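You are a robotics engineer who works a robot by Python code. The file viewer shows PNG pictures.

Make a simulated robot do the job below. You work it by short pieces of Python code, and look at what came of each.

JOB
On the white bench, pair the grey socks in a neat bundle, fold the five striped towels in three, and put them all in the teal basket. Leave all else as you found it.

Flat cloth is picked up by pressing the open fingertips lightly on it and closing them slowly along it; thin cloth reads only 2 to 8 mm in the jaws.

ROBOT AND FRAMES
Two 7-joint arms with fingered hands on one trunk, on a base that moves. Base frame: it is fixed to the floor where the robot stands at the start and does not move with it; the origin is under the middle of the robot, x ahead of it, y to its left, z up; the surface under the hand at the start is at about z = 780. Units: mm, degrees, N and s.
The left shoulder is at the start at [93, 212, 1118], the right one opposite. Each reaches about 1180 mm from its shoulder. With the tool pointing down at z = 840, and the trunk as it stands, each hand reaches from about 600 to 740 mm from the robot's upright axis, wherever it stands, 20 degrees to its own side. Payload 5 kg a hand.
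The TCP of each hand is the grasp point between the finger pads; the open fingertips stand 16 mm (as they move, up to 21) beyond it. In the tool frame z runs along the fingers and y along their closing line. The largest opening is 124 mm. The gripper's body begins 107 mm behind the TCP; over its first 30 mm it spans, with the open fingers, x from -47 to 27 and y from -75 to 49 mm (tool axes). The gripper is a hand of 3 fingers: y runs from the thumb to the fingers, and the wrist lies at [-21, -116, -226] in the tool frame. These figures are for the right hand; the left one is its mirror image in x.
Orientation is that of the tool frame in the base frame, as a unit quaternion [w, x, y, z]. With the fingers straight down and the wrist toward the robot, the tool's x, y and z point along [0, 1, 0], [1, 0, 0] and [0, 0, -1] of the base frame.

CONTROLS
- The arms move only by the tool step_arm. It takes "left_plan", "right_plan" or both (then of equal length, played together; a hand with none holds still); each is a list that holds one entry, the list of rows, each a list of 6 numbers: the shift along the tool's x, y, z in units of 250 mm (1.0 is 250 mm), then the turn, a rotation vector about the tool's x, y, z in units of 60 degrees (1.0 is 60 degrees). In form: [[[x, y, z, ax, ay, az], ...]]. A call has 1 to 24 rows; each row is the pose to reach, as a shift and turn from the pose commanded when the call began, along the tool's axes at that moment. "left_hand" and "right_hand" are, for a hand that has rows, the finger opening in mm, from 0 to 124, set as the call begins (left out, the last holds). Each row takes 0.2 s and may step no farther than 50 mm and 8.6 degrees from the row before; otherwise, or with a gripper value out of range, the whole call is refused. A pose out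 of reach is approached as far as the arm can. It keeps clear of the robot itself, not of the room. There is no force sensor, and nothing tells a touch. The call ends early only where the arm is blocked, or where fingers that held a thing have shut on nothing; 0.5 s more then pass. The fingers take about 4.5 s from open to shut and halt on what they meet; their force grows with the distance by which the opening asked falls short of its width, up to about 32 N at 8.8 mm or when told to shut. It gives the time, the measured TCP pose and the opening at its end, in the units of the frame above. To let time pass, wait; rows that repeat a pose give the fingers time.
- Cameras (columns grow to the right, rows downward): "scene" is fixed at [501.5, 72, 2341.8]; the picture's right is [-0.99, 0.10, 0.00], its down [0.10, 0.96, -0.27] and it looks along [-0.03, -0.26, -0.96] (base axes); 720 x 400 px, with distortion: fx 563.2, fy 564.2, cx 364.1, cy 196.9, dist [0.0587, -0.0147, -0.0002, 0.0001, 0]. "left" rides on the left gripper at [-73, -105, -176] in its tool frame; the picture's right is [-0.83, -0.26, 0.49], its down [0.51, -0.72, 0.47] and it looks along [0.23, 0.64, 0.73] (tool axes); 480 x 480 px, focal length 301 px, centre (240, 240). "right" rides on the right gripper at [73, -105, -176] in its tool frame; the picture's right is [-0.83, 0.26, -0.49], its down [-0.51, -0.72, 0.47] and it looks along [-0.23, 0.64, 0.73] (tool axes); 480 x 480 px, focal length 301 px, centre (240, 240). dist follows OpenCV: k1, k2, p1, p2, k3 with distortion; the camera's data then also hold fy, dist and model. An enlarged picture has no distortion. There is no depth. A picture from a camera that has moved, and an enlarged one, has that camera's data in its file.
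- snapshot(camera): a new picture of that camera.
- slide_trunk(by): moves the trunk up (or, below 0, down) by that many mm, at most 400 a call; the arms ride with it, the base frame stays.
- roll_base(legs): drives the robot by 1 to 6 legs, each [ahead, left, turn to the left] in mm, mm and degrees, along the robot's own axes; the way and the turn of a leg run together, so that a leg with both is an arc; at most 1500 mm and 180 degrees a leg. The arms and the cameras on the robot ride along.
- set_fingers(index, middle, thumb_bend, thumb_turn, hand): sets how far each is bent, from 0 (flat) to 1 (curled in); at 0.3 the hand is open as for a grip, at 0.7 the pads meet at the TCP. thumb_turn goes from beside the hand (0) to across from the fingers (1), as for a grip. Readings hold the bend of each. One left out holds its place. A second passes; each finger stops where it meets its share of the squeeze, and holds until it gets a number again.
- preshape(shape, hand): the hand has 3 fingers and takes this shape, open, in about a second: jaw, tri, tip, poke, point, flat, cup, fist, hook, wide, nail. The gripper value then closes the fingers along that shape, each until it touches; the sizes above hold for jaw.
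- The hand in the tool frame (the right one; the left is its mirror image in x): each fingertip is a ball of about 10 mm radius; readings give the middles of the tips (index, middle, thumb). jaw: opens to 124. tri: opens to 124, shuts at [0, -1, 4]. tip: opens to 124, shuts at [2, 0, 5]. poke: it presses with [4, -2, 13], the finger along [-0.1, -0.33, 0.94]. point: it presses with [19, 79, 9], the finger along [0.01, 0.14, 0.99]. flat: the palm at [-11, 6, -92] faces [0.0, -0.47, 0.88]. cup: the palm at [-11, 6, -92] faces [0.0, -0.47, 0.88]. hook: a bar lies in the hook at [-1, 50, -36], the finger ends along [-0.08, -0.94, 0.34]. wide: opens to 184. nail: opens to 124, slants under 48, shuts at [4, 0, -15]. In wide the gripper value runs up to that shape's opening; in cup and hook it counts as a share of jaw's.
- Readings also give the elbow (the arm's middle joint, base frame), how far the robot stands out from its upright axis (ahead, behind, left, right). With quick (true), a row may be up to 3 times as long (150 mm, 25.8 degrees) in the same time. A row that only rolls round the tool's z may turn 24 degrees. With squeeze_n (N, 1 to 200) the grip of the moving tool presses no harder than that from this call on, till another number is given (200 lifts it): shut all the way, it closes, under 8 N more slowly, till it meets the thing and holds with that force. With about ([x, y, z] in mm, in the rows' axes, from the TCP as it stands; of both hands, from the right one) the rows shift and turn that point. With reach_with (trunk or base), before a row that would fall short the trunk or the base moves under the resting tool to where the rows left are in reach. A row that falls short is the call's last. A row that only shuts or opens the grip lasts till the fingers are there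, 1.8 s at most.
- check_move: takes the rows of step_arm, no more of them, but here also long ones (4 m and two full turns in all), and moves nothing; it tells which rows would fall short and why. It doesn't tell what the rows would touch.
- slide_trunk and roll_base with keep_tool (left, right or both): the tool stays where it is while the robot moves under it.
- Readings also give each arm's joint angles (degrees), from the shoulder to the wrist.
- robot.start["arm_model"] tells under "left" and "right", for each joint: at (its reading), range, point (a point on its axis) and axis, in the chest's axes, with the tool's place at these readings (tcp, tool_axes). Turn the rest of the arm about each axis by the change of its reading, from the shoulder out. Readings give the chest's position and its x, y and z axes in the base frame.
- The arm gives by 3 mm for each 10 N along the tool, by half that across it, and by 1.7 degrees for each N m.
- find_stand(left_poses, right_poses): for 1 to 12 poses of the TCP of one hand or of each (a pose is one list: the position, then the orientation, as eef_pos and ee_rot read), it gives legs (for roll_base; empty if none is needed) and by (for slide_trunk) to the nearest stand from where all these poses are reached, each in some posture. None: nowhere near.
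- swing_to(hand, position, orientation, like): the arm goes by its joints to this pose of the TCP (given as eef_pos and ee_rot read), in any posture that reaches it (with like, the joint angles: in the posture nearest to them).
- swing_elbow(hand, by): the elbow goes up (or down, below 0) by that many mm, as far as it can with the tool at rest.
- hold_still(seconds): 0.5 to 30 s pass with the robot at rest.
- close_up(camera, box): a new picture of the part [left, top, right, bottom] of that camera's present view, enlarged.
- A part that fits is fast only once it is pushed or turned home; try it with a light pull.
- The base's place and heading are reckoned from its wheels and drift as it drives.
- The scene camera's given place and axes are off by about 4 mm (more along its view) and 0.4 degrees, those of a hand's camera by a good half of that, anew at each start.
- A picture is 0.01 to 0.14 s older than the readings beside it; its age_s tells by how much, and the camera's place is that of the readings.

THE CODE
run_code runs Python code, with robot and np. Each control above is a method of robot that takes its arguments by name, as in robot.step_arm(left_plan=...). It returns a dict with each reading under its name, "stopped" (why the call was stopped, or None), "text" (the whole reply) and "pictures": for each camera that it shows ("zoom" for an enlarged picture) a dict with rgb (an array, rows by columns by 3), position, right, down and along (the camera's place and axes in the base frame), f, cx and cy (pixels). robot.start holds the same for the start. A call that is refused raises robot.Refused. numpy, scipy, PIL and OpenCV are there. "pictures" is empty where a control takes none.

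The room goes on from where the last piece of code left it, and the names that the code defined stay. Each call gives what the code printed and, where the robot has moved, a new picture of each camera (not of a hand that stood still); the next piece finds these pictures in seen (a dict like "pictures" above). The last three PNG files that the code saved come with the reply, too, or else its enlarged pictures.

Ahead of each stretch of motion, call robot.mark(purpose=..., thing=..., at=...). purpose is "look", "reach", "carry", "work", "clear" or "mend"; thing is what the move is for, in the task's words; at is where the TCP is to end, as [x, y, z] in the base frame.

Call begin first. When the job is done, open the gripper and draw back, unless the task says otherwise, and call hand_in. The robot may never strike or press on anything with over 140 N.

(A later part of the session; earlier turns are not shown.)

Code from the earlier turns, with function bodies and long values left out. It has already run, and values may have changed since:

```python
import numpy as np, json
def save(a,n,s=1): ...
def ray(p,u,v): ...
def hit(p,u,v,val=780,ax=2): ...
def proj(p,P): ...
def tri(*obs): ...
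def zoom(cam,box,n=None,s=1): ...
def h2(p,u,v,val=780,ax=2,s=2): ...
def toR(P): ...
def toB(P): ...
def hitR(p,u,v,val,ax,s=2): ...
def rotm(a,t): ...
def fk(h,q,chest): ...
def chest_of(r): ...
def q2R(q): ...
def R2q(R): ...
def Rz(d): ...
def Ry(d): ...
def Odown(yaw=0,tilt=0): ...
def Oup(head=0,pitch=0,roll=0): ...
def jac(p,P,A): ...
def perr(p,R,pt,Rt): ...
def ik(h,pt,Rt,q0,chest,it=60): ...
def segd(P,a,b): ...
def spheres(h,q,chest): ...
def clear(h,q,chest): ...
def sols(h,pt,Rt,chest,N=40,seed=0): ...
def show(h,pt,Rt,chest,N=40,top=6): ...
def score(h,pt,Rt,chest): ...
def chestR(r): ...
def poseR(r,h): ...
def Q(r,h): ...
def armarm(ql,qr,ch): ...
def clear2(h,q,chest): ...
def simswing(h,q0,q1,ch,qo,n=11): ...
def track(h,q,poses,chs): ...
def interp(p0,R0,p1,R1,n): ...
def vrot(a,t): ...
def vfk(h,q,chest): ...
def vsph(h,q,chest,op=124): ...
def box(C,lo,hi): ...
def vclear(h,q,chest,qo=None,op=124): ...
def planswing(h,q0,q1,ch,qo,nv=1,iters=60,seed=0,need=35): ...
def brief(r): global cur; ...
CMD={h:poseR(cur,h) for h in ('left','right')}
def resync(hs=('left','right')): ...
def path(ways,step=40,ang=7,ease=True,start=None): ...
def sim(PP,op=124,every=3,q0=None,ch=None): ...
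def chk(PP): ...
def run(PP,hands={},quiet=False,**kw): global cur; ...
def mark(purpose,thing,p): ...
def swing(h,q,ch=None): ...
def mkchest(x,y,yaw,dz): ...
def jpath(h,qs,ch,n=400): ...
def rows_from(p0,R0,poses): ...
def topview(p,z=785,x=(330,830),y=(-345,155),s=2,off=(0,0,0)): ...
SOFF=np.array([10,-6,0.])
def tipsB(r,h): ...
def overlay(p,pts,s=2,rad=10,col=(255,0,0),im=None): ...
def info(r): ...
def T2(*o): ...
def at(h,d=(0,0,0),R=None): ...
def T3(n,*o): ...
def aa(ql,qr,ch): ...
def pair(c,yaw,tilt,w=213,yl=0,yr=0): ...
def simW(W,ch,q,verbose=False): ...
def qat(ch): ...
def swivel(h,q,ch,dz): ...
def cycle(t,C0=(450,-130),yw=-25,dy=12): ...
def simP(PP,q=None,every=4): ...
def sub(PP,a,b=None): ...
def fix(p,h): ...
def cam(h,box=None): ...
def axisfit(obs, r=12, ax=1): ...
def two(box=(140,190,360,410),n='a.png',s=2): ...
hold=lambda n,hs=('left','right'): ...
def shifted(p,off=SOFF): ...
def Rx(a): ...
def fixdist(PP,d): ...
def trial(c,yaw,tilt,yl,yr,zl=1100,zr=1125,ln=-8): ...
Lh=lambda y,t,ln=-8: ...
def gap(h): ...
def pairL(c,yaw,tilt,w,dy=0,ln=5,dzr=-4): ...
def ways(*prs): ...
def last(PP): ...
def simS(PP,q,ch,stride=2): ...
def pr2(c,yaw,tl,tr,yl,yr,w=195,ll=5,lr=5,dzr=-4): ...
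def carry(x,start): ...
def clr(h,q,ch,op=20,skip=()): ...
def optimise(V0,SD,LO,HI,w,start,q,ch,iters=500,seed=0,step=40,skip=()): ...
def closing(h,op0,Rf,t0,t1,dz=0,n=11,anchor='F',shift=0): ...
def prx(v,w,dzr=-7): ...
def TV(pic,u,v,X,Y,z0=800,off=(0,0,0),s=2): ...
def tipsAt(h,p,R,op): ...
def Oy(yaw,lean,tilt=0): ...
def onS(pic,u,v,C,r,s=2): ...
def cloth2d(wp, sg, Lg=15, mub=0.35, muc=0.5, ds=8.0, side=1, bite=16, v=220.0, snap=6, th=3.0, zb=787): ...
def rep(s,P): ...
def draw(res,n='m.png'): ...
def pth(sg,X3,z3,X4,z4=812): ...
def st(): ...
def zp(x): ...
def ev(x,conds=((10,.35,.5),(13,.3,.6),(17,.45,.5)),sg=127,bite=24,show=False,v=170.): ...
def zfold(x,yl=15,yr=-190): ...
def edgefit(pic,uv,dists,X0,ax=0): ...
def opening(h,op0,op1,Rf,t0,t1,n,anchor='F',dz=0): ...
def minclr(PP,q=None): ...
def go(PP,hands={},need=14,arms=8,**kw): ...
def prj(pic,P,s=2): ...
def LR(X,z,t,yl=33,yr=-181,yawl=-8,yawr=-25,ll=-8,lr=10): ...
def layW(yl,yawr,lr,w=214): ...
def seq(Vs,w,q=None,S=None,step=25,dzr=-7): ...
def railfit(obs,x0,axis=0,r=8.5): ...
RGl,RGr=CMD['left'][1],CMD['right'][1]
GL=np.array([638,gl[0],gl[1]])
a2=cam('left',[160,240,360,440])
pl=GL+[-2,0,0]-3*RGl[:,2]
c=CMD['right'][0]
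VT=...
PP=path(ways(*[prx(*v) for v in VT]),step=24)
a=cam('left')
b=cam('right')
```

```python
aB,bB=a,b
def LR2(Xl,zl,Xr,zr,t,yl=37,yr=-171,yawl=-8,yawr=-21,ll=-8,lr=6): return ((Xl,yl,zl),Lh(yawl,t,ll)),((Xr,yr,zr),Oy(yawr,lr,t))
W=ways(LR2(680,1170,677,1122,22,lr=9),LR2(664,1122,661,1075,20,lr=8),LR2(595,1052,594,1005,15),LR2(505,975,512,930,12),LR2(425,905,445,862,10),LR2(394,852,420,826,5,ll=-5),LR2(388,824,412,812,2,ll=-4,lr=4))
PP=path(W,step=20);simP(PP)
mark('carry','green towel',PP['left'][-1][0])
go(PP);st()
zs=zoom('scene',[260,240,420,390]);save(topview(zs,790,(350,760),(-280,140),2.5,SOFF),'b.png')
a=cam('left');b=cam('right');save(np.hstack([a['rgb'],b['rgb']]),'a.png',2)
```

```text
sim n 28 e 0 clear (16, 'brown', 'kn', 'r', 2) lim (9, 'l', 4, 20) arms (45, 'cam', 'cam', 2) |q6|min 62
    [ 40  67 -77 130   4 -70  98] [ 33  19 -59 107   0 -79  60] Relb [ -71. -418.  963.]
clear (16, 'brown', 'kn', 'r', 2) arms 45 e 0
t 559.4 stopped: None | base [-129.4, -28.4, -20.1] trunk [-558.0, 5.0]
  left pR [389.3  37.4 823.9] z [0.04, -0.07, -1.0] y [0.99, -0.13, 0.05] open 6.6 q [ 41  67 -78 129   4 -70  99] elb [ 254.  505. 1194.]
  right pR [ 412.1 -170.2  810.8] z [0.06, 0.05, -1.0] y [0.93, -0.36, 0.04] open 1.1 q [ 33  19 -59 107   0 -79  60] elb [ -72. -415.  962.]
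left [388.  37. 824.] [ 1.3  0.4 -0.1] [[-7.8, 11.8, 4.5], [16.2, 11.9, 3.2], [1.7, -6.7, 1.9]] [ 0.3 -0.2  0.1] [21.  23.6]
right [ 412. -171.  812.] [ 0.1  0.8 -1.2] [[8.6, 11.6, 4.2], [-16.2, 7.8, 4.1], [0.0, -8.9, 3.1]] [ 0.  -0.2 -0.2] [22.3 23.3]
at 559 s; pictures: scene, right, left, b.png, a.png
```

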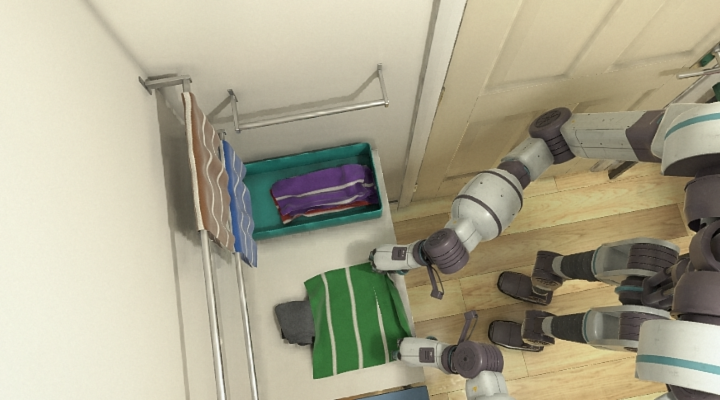

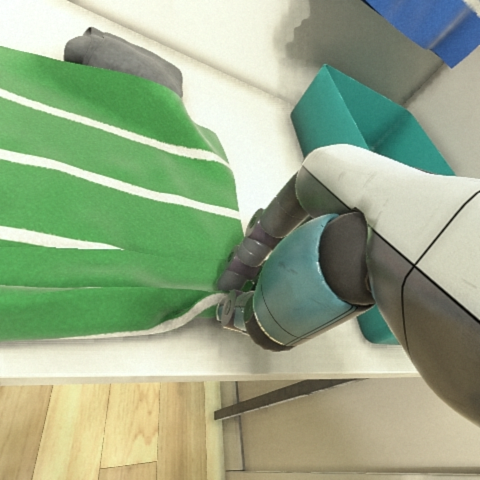

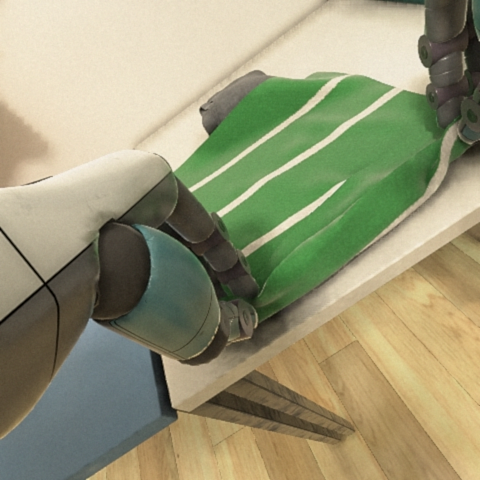

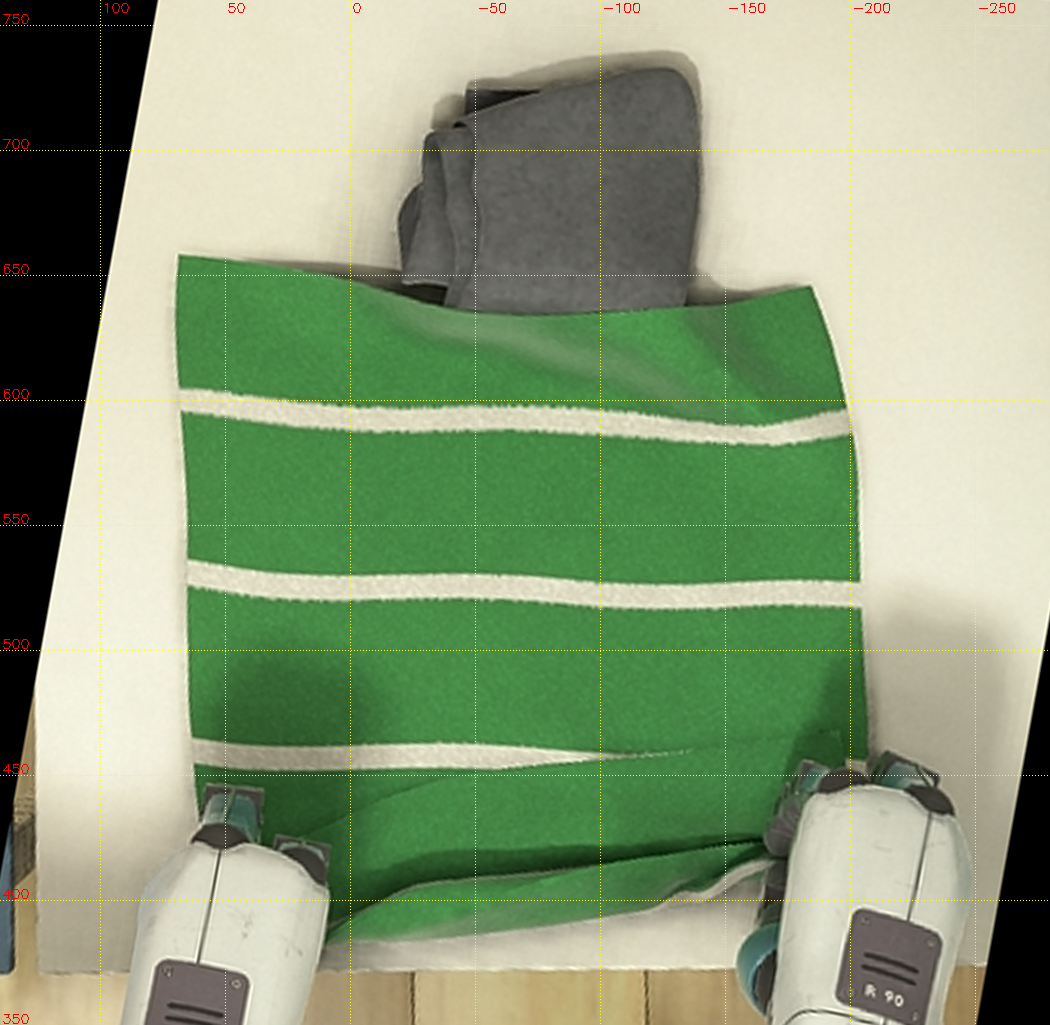

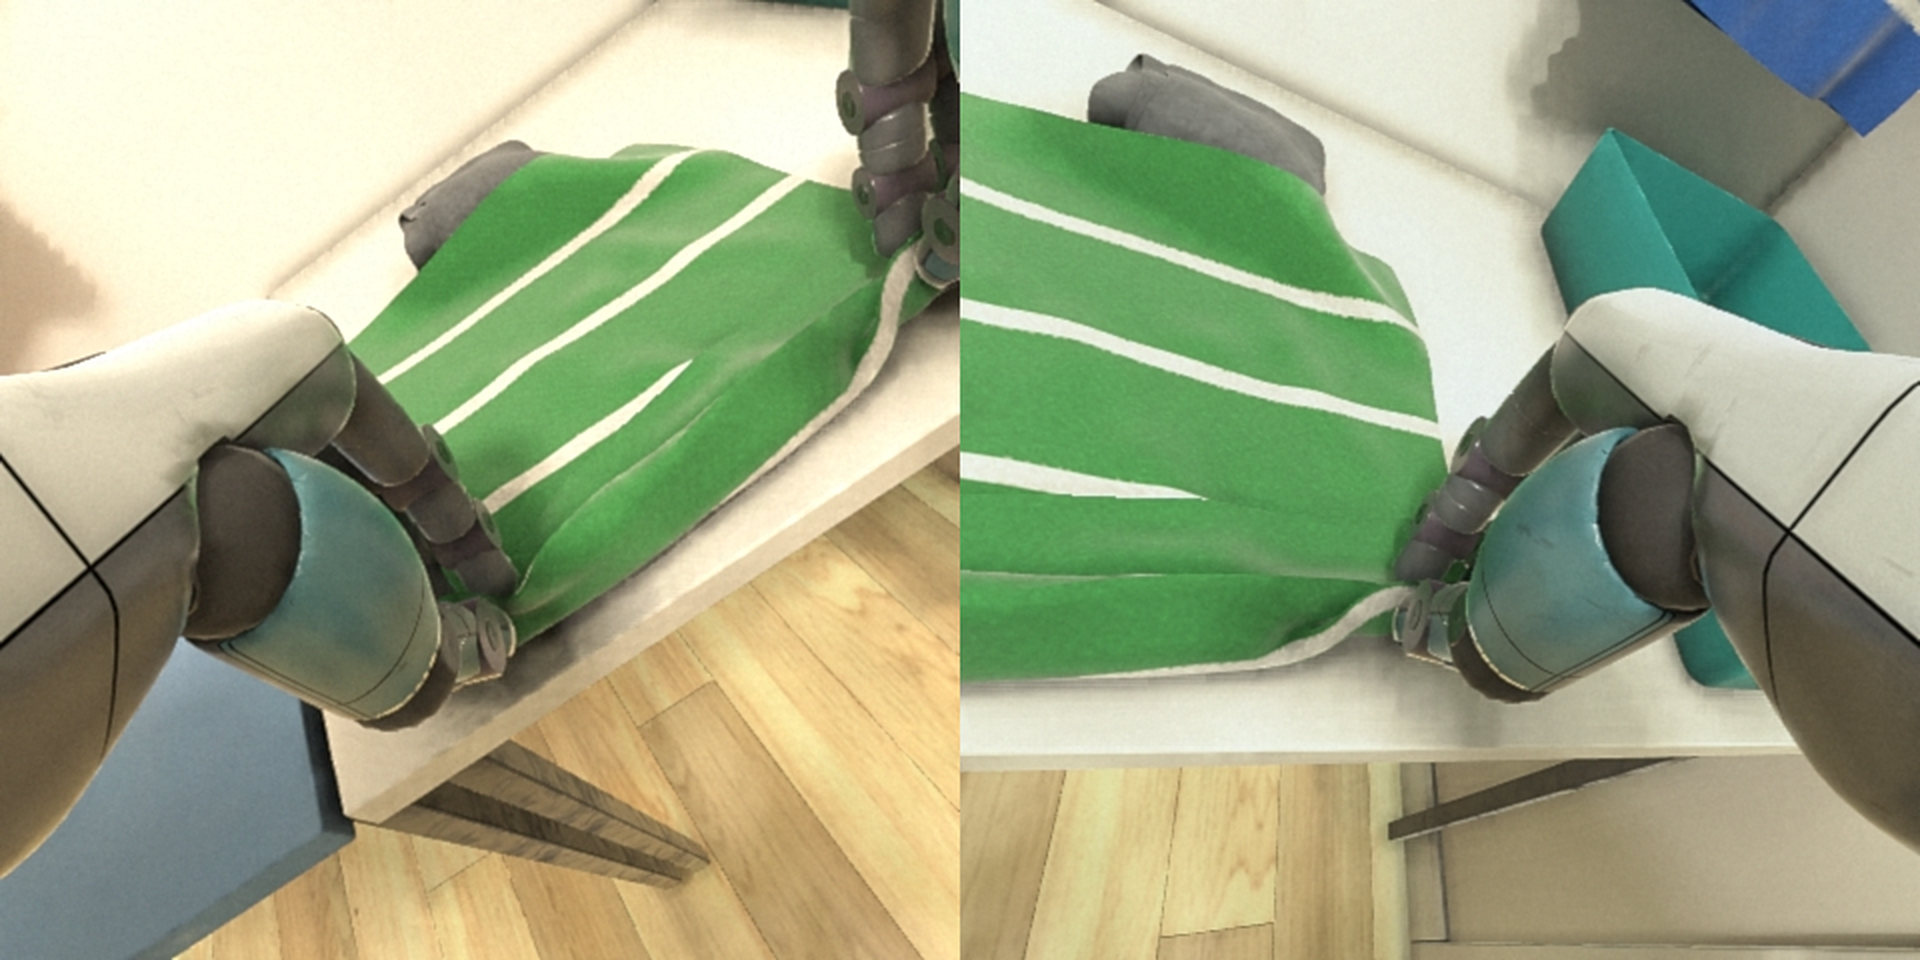

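```python
mark('reach','green towel',(523,39,830))
run({h:[at(h,(-1*i,0,1*i)) for i in range(1,5)] for h in CMD},{'left':24,'right':24},quiet=True)
RL=Odown(-9,.5);RR=Odown(-14,.5)
P2=path({'left':[at('left',(0,0,32)),((470,38,868),Odown(-9,1)),((520,39,835),RL)],'right':[at('right',(0,0,34)),((470,-165,860),Odown(-17,1)),((513,-162,827),RR)]},step=24)
go(P2,{'left':56,'right':56});st()
a=cam('left');b=cam('right')
A=topview(a,788,(400,660),(-30,110),3.5);B=topview(b,780,(400,660),(-240,-100),3.5);save(np.hstack([A,B]),'a.png')
```

```text
clear (57, 'wallY', 'elbow', 'r', 1) arms 11 e 0
t 563.2 stopped: None | base [-129.4, -28.4, -20.1] trunk [-558.0, 5.0]
  left pR [521.   39.6 835.7] z [0.01, -0.0, -1.0] y [0.99, -0.16, 0.01] open 55.0 q [ 50  64 -74 116  20 -64  83] elb [ 287.  481. 1204.]
  right pR [ 513.3 -161.5  826.5] z [0.01, -0.0, -1.0] y [0.97, -0.24, 0.01] open 53.9 q [ 43  11 -59  92   7 -76  50] elb [  23. -391.  996.]
left [520.  39. 835.] [1.  0.6 0.7] [[-8.4, 36.2, 4.9], [15.7, 38.4, 4.4], [0.2, -39.9, 3.9]] [-0.1 -0.1  0. ] [76.6 79.8]
right [ 513. -162.  827.] [ 0.3  0.5 -0.5] [[9.0, 36.9, 5.3], [-15.7, 37.8, 4.5], [-1.0, -39.2, 2.9]] [ 0.  -0.1  0. ] [76.8 78.4]
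at 563 s; pictures: scene, right, left, a.png
```

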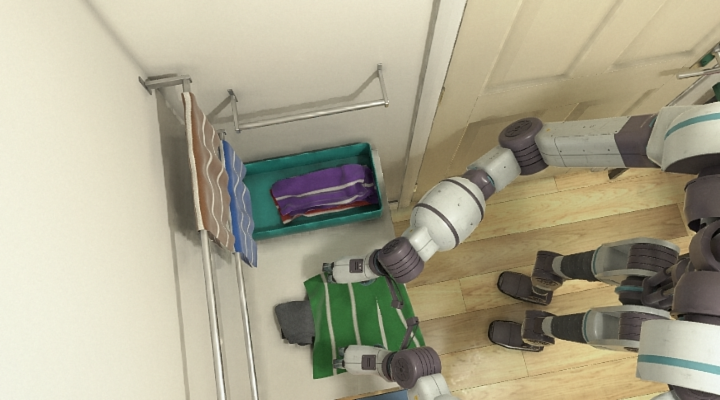

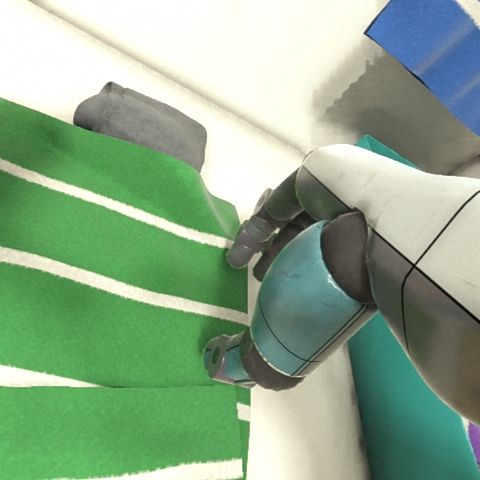

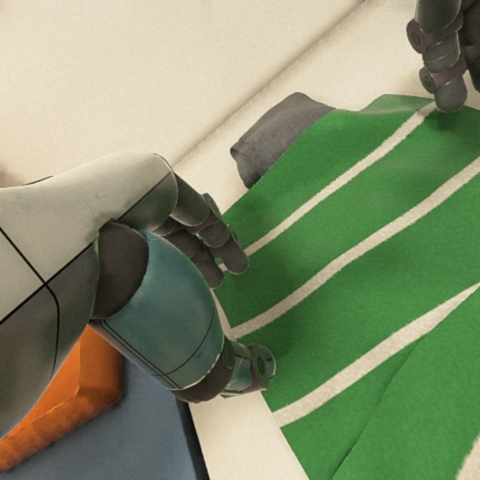

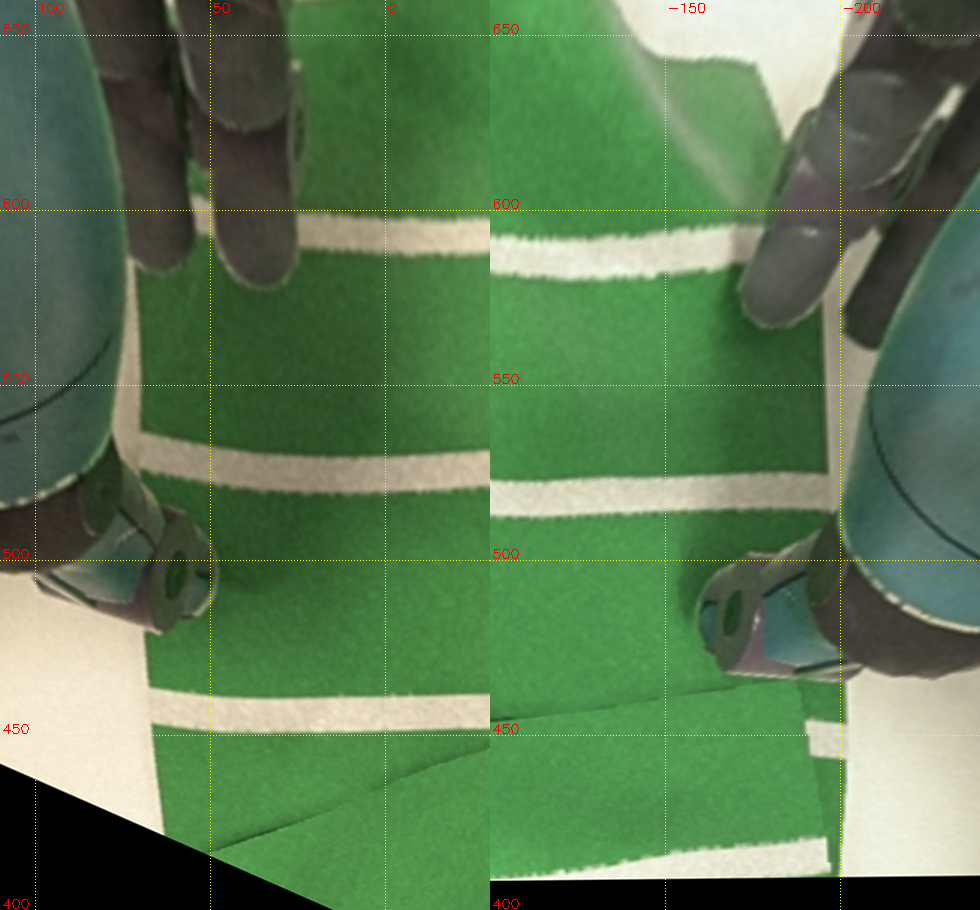

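```python
mark('reach','green towel',(522,39,799))
PP={'left':[((521+i*.25,39,z),RL) for i,z in enumerate((828,817,808,802,799.3))],'right':[((514+i*.75,-163,z),RR) for i,z in enumerate((820,809,800,794,791.3))]}
PP={h:[(np.array(p,float),R) for p,R in v] for h,v in PP.items()}
go(PP,need=-10,quiet=True);st()
run(hold(15),{'left':0,'right':0},squeeze_n=6,quiet=True);st()
a,b=two()
```

```text
clear (43, 'bench', 'kn', 'r', 4) arms 12 e 0
left [522.   39.  799.3] [0.5 0.1 1.4] [[-8.4, 36.2, 4.9], [15.7, 38.4, 4.4], [0.2, -39.9, 3.9]] [-0.1 -0.1 -0.1] [76.6 79.8]
right [ 517.  -163.   791.3] [-0.9  0.1  1.9] [[9.0, 36.9, 5.3], [-15.7, 37.8, 4.5], [-1.0, -39.2, 2.9]] [0.1 0.1 0. ] [76.8 78.4]
left [522.   39.  799.3] [ 0.5 -0.1  2.4] [[-8.9, 6.0, 5.4], [15.4, 5.0, 5.4], [1.1, -13.4, 4.9]] [-0.1 -0.1  0. ] [21.8 23.3]
right [ 517.  -163.   791.3] [-0.1  1.   2.9] [[8.1, 1.0, 3.7], [-15.1, -1.0, 3.6], [-0.8, -16.1, 5.4]] [ 0.2 -0.2 -0.1] [19.4 20.9]
at 570 s; pictures: scene, right, left, a.png
```

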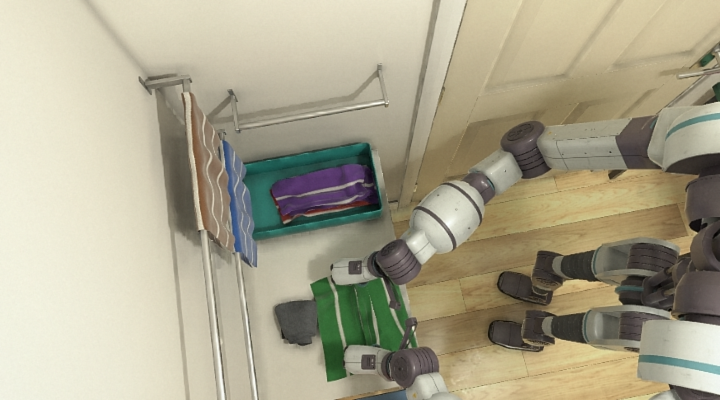

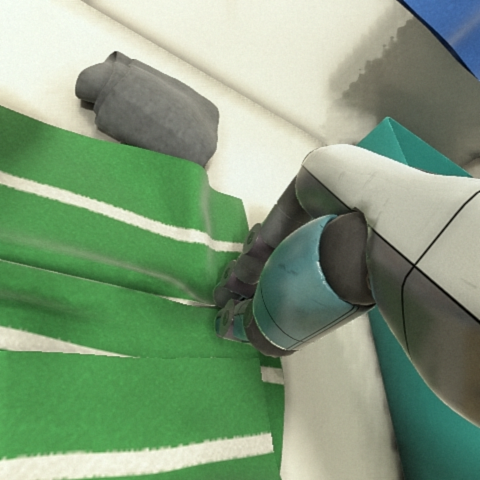

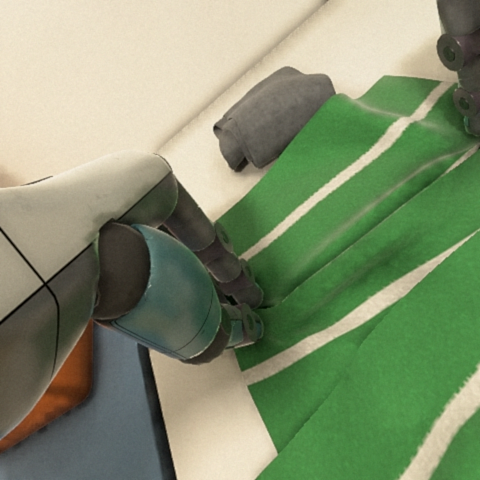

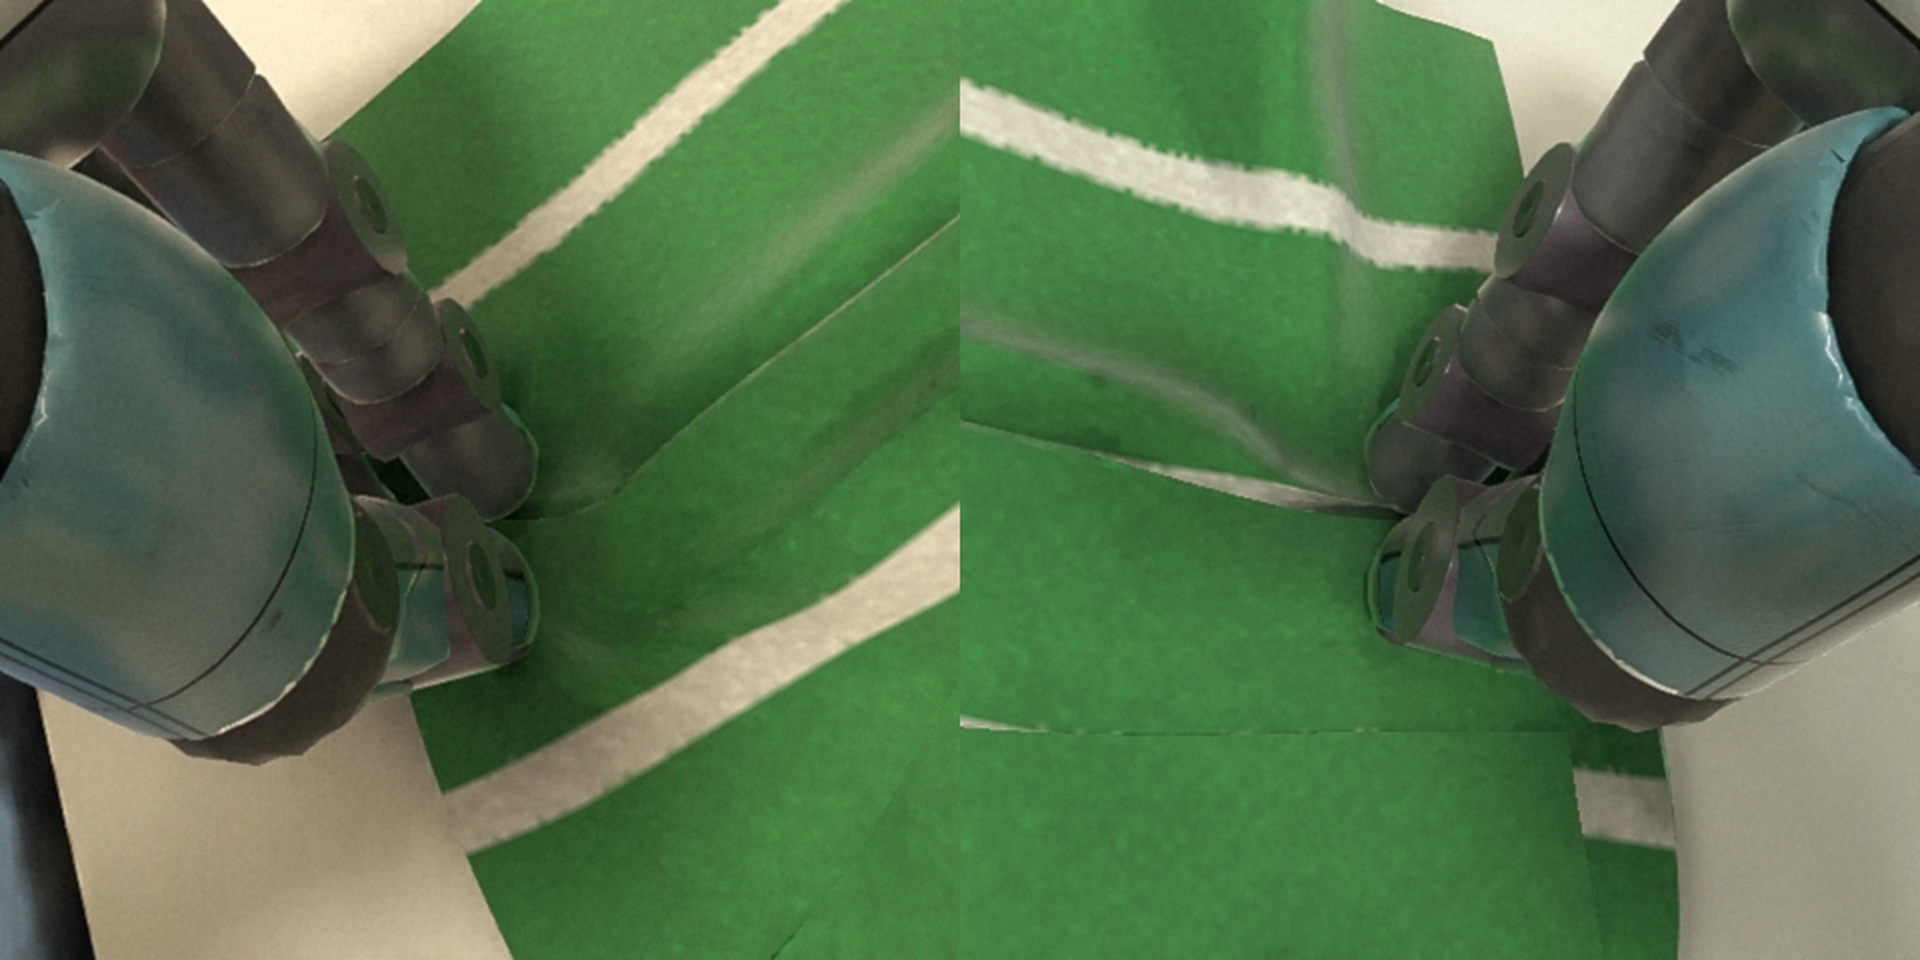

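```python
def liftup(w,zend=1085):
    S={h:at(h,(0,0,8)) for h in CMD};l,r=CMD['left'][0],CMD['right'][0]
    P=path({'left':[(l+[2,0,60],Odown(-9,3)),((538,30,1000),Lh(-14,10,-10)),((552,12,zend),Lh(-18,14,-12))],
        'right':[(r+[2,0,61],Odown(-15,3)),((527,-171,993),Oy(-22,12,10)),((524,-187,zend-7),Oy(-25,18,16))]},start=S,step=24)
    P=fixdist(P,w);return {h:[at(h,(0,0,2)),S[h]]+P[h] for h in CMD}
PP=liftup(202);simP(PP)
mark('work','green towel',PP['left'][-1][0])
go(PP,squeeze_n=13);st()
a=cam('left');b=cam('right');save(np.hstack([a['rgb'],b['rgb']]),'a.png',2);zs=zoom('scene',[230,130,420,400],'b.png',2)
```

```text
sim n 16 e 0 clear (45, 'bench', 'kn', 'r', 0) lim (14, 'l', 4, 14) arms (12, 'cam', 'cam', 3) |q6|min 55
    [ 59  77 -65 130  25 -55  82] [ 45  12 -47 114   2 -86  62] Relb [  32. -409. 1013.]
clear (45, 'bench', 'kn', 'r', 0) arms 12 e 0
t 574.6 stopped: None | base [-129.4, -28.4, -20.1] trunk [-558.0, 5.0]
  left pR [ 552.2   13.1 1085.8] z [0.23, -0.28, -0.93] y [0.92, -0.24, 0.3] open 0.0 q [ 59  78 -65 130  25 -54  83] elb [ 259.  541. 1303.]
  right pR [ 523.7 -185.8 1077.9] z [0.38, 0.15, -0.91] y [0.83, -0.48, 0.27] open 0.0 q [ 45  12 -48 114   2 -86  63] elb [  34. -410. 1013.]
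left [ 552.1   12.5 1085. ] [0.2 0.7 0.8] [[-9.0, 5.6, 5.4], [15.2, 3.3, 4.1], [-0.9, -12.2, 4.1]] [-0.1 -0.   0. ] [19.6 22.3]
right [ 523.9 -187.5 1078. ] [-0.2  1.7 -0.1] [[8.7, 5.4, 5.5], [-14.5, 5.1, 3.8], [-0.4, -8.8, 2.6]] [-0.3 -0.2 -0. ] [17.1 19.8]
at 576 s; pictures: scene, right, left, a.png, b.png
```

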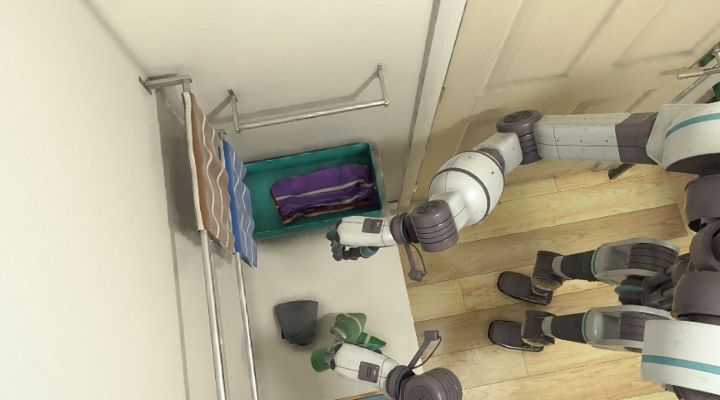

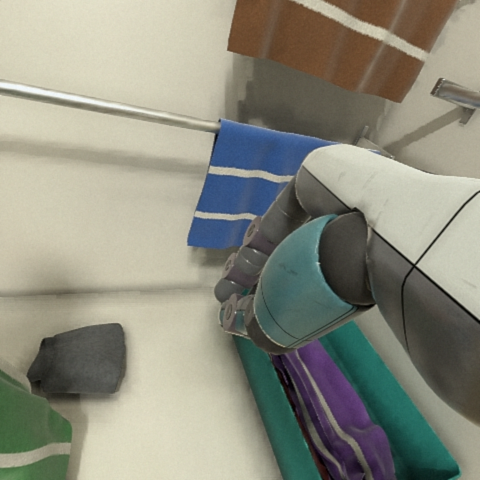

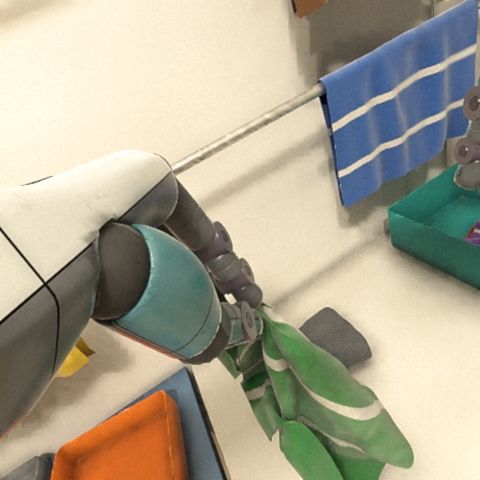

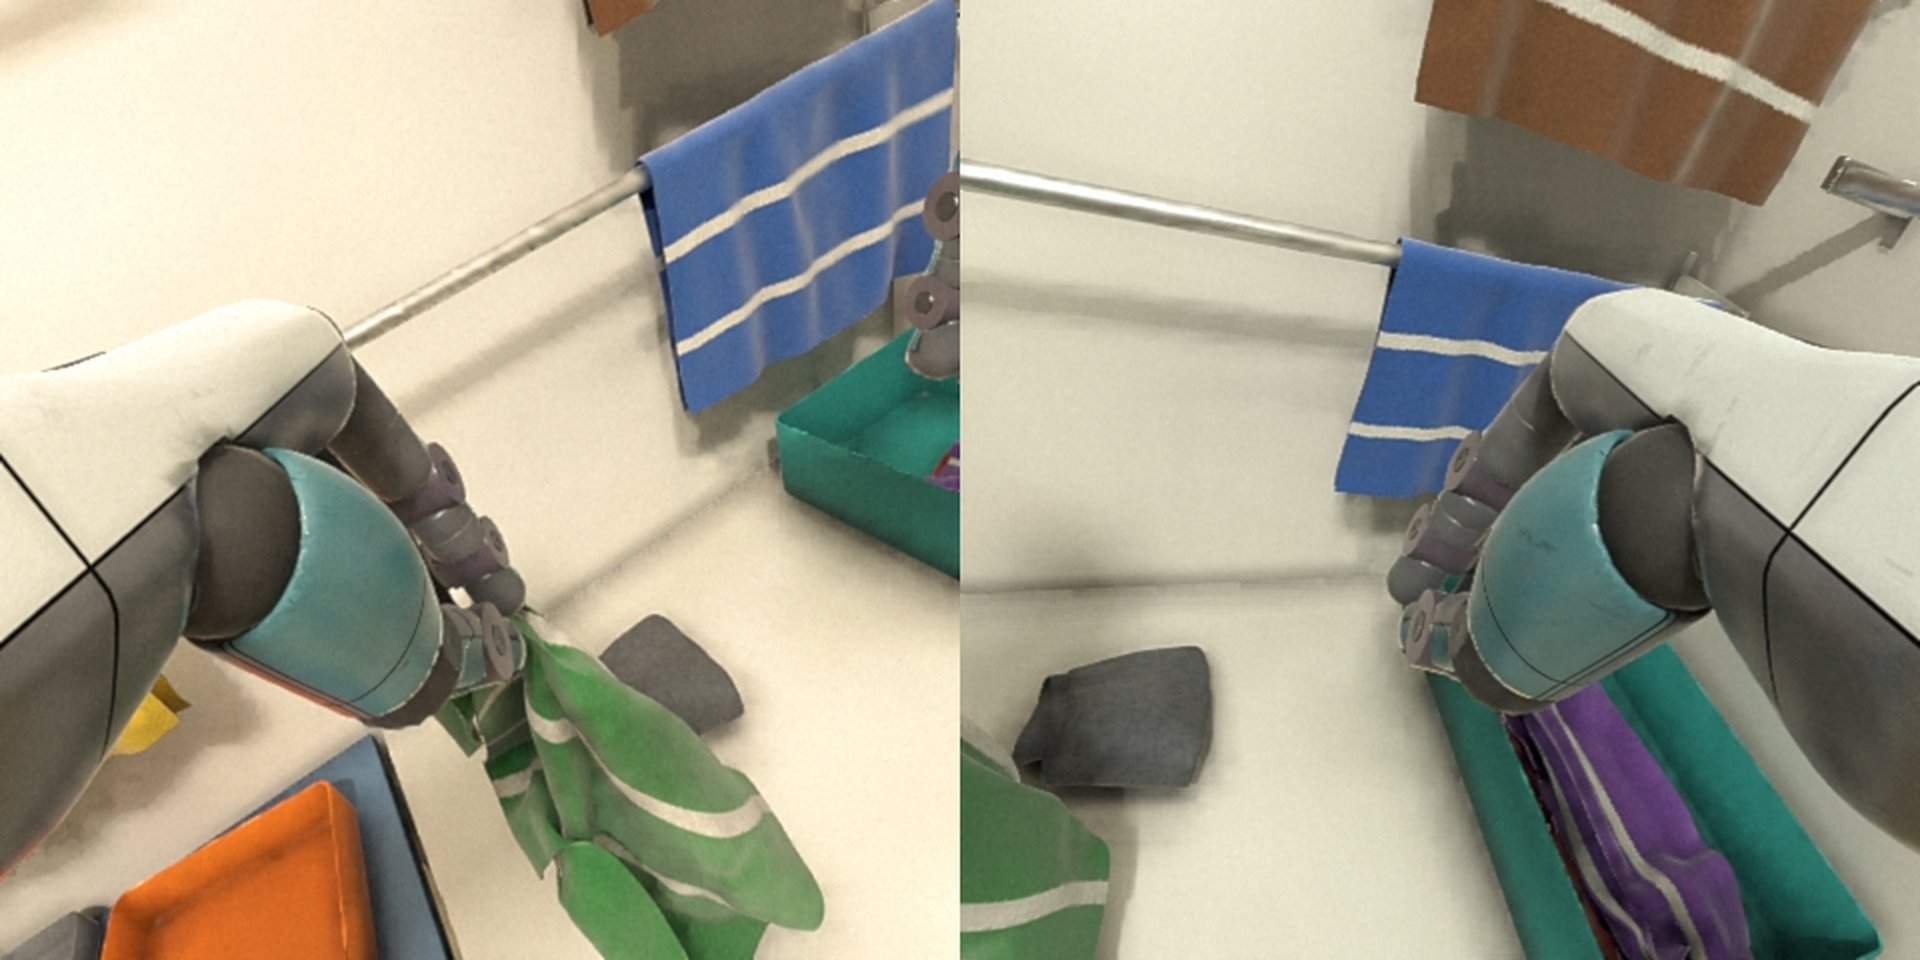

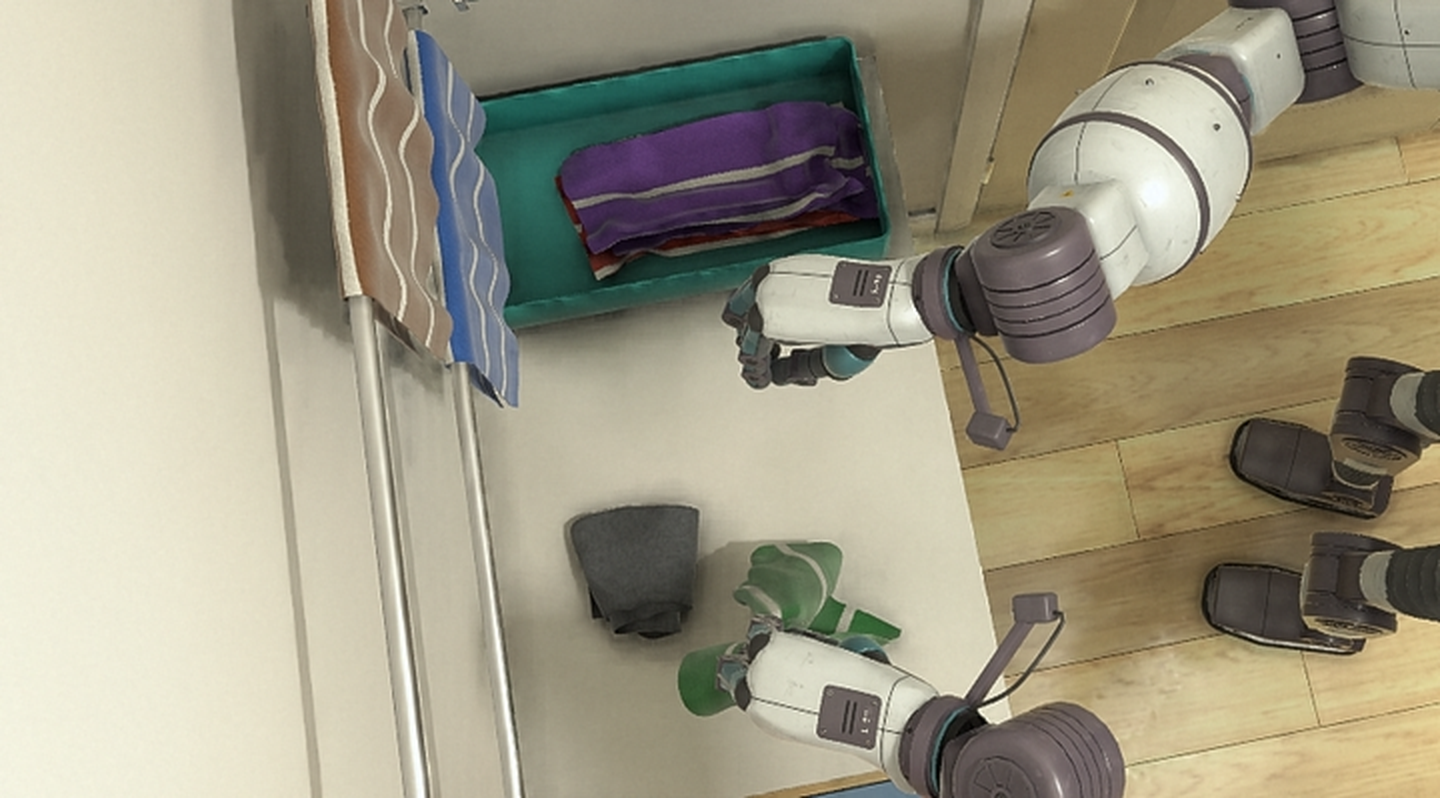

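```python
a2=cam('left',[200,270,430,480]);b2=cam('right',[0,330,150,480]);save(np.hstack([a2['rgb'],b2['rgb']]),'a.png',2);z2=zoom('scene',[305,300,395,385],'b.png',2)
```

```text
at 576 s; pictures: a.png, b.png
```

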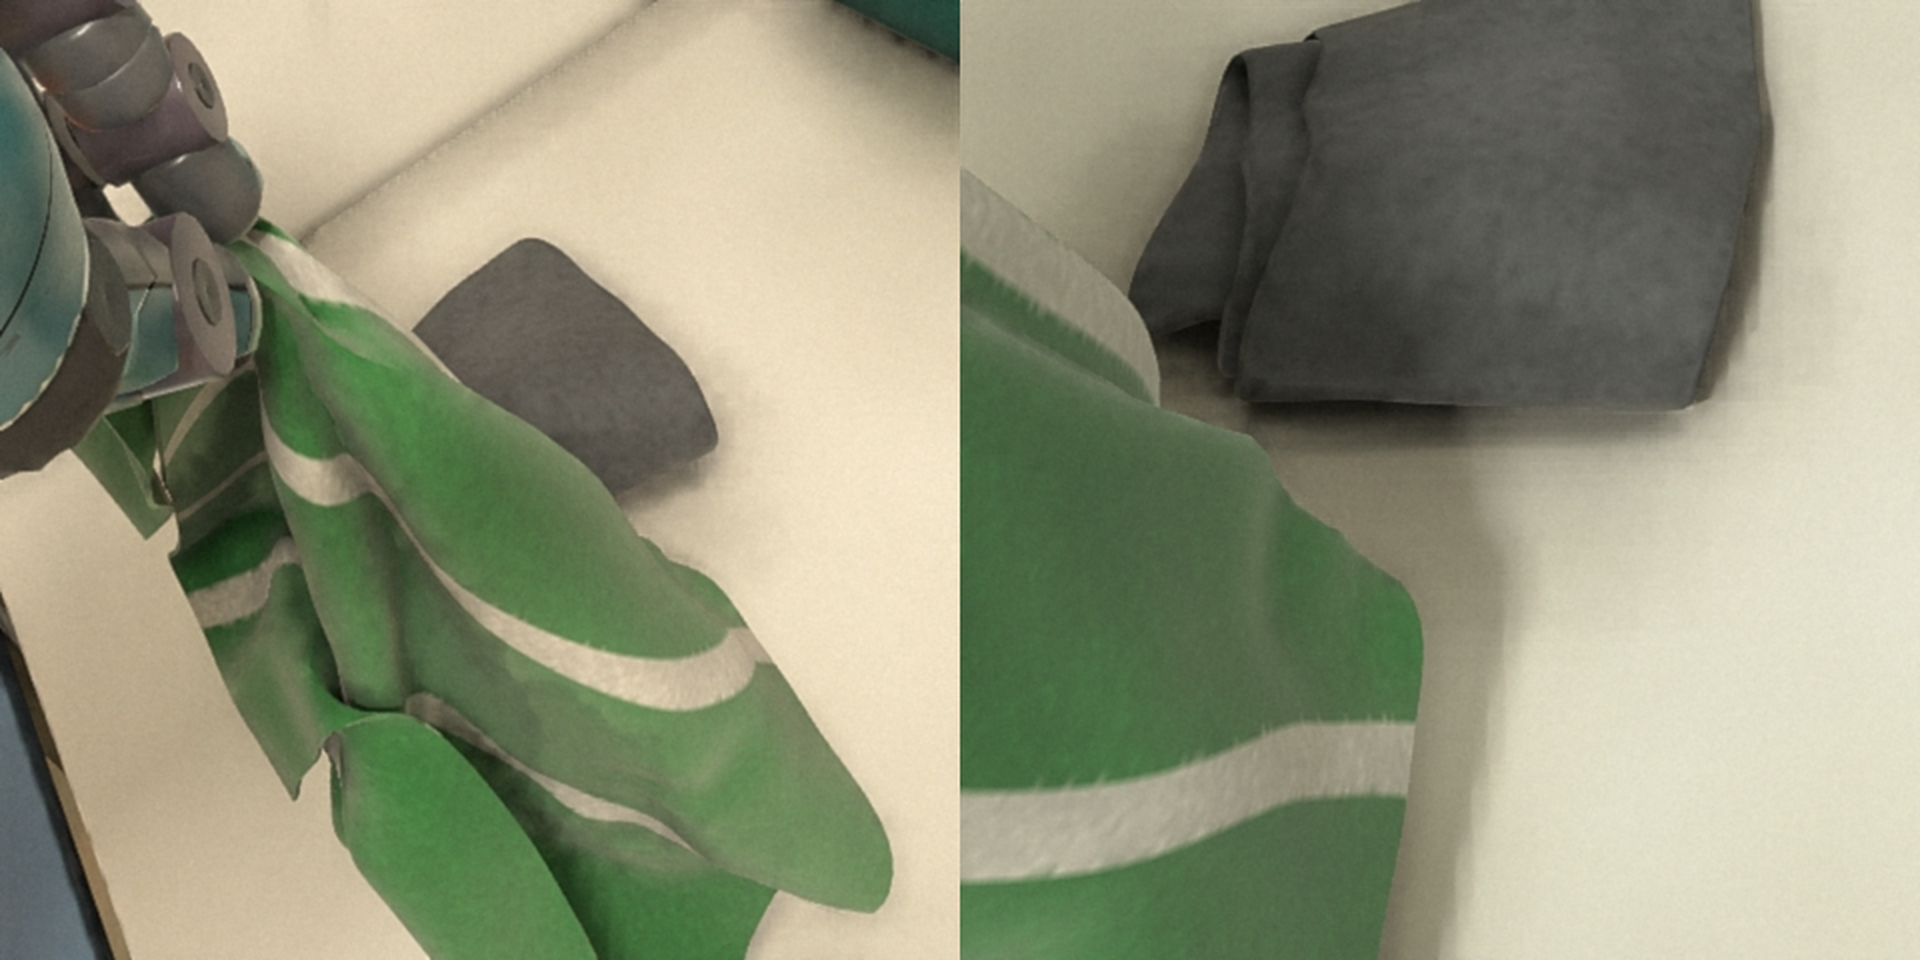

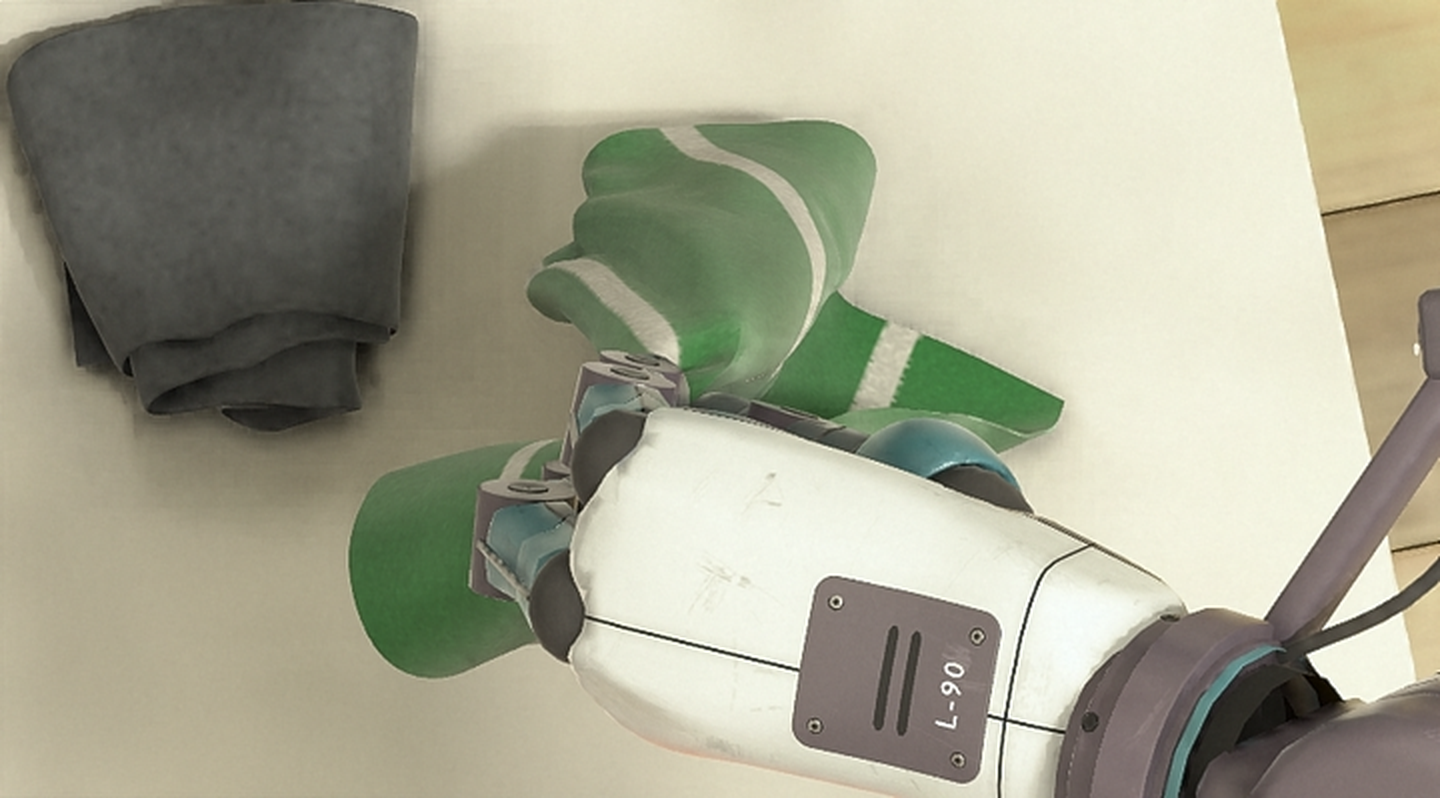

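```python
for yaw in (-25,-10,5):
  for ln in (45,60):
    for tl in (0,15):
        PP=path({'left':[((580,40,1160),Lh(-8,14,-8))],'right':[((580,-50,945),Oy(yaw,ln,tl))]},step=30);print(yaw,ln,tl,minclr(PP));simP(PP)
```

```text
-25 45 0 ((72, 'wallY', 'elbow', 'r', 0), 71, np.float64(0.22758331797448583))
sim n 9 e 0 clear (72, 'wallY', 'elbow', 'r', 0) lim (14, 'l', 4, 0) arms (71, 'cam', 'cam', 1) |q6|min 55
    [ 67  76 -61 129  36 -71  79] [ 36   4 -45  94  17 -55  67] Relb [   9. -325.  965.]
-25 45 15 ((72, 'wallY', 'elbow', 'r', 0), 67, np.float64(0.22758331797448583))
sim n 9 e 0 clear (72, 'wallY', 'elbow', 'r', 0) lim (14, 'l', 4, 0) arms (67, 'cam', 'cam', 1) |q6|min 51
    [ 67  76 -61 129  36 -71  79] [ 31   3 -48  97  -8 -51  81] Relb [ -21. -299.  944.]
-25 60 0 ((71, 'wallY', 'elbow', 'r', 0), 75, np.float64(0.24840250299231387))
sim n 9 e 0 clear (71, 'wallY', 'elbow', 'r', 0) lim (14, 'l', 4, 0) arms (75, 'cam', 'cam', 0) |q6|min 39
    [ 67  76 -61 129  36 -71  79] [ 32   6 -43  92  26 -39  66] Relb [ -22. -331.  951.]
-25 60 15 ((72, 'wallY', 'elbow', 'r', 0), 73, np.float64(0.2801036703692547))
sim n 9 e 0 clear (72, 'wallY', 'elbow', 'r', 0) lim (14, 'l', 4, 0) arms (73, 'cam', 'cam', 1) |q6|min 37
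    [ 67  76 -61 129  36 -71  79] [ 26   2 -43  96  -5 -37  85] Relb [ -56. -281.  927.]
-10 45 0 ((70, 'wallY', 'elbow', 'r', 0), 75, np.float64(0.27960558564838095))
sim n 9 e 0 clear (70, 'wallY', 'elbow', 'r', 0) lim (14, 'l', 4, 0) arms (75, 'cam', 'cam', 0) |q6|min 52
    [ 67  76 -61 129  36 -71  79] [ 41   7 -46  89  39 -52  48] Relb [  34. -359.  990.]
-10 45 15 ((70, 'wallY', 'elbow', 'r', 0), 72, np.float64(0.2887152725157231))
sim n 9 e 0 clear (70, 'wallY', 'elbow', 'r', 0) lim (14, 'l', 4, 0) arms (72, 'cam', 'cam', 1) |q6|min 44
    [ 67  76 -61 129  36 -71  79] [ 36   8 -49  94  16 -44  63] Relb [  -5. -349.  965.]
-10 60 0 ((69, 'wallY', 'elbow', 'r', 0), 77, np.float64(0.29756788884879765))
sim n 10 e 0 clear (69, 'wallY', 'elbow', 'r', 0) lim (14, 'l', 4, 0) arms (77, 'cam', 'cam', 0) |q6|min 40
    [ 67  76 -61 129  36 -71  79] [ 39   9 -45  85  55 -40  41] Relb [  12. -368.  981.]
-10 60 15 ((70, 'wallY', 'elbow', 'r', 0), 75, np.float64(0.2807756220013761))
sim n 9 e 0 clear (70, 'wallY', 'elbow', 'r', 0) lim (14, 'l', 4, 0) arms (75, 'cam', 'cam', 0) |q6|min 31
    [ 67  76 -61 129  36 -71  79] [ 33   9 -47  92  26 -31  64] Relb [ -26. -351.  955.]
5 45 0 ((68, 'wallY', 'elbow', 'r', 0), 76, np.float64(0.2275833179747177))
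sim n 9 e 0 clear (68, 'wallY', 'elbow', 'r', 0) lim (14, 'l', 4, 0) arms (76, 'cam', 'cam', 0) |q6|min 54
    [ 67  76 -61 129  36 -71  79] [ 47   7 -47  80  60 -54  26] Relb [  65. -373. 1018.]
5 45 15 ((68, 'wallY', 'elbow', 'r', 0), 75, np.float64(0.22758331797448583))
sim n 9 e 0 clear (68, 'wallY', 'elbow', 'r', 0) lim (14, 'l', 4, 0) arms (75, 'cam', 'cam', 0) |q6|min 39
    [ 67  76 -61 129  36 -71  79] [ 43  11 -52  89  44 -39  41] Relb [  24. -394.  999.]
5 60 0 ((68, 'wallY', 'elbow', 'r', 0), 78, np.float64(0.24611028261077883))
sim n 11 e 0 clear (68, 'wallY', 'elbow', 'r', 0) lim (14, 'l', 4, 0) arms (78, 'cam', 'cam', 0) |q6|min 49
    [ 67  76 -61 129  36 -71  79] [ 44   6 -43  75  77 -50  16] Relb [  52. -363. 1004.]
5 60 15 ((69, 'wallY', 'elbow', 'r', 0), 77, np.float64(0.29756788884879765))
sim n 10 e 0 clear (69, 'wallY', 'elbow', 'r', 0) lim (14, 'l', 4, 0) arms (77, 'cam', 'cam', 0) |q6|min 29
    [ 67  76 -61 129  36 -71  79] [ 42  12 -52  84  64 -29  34] Relb [  14. -399.  995.]
at 576 s; pictures: none, as the robot has not moved
```

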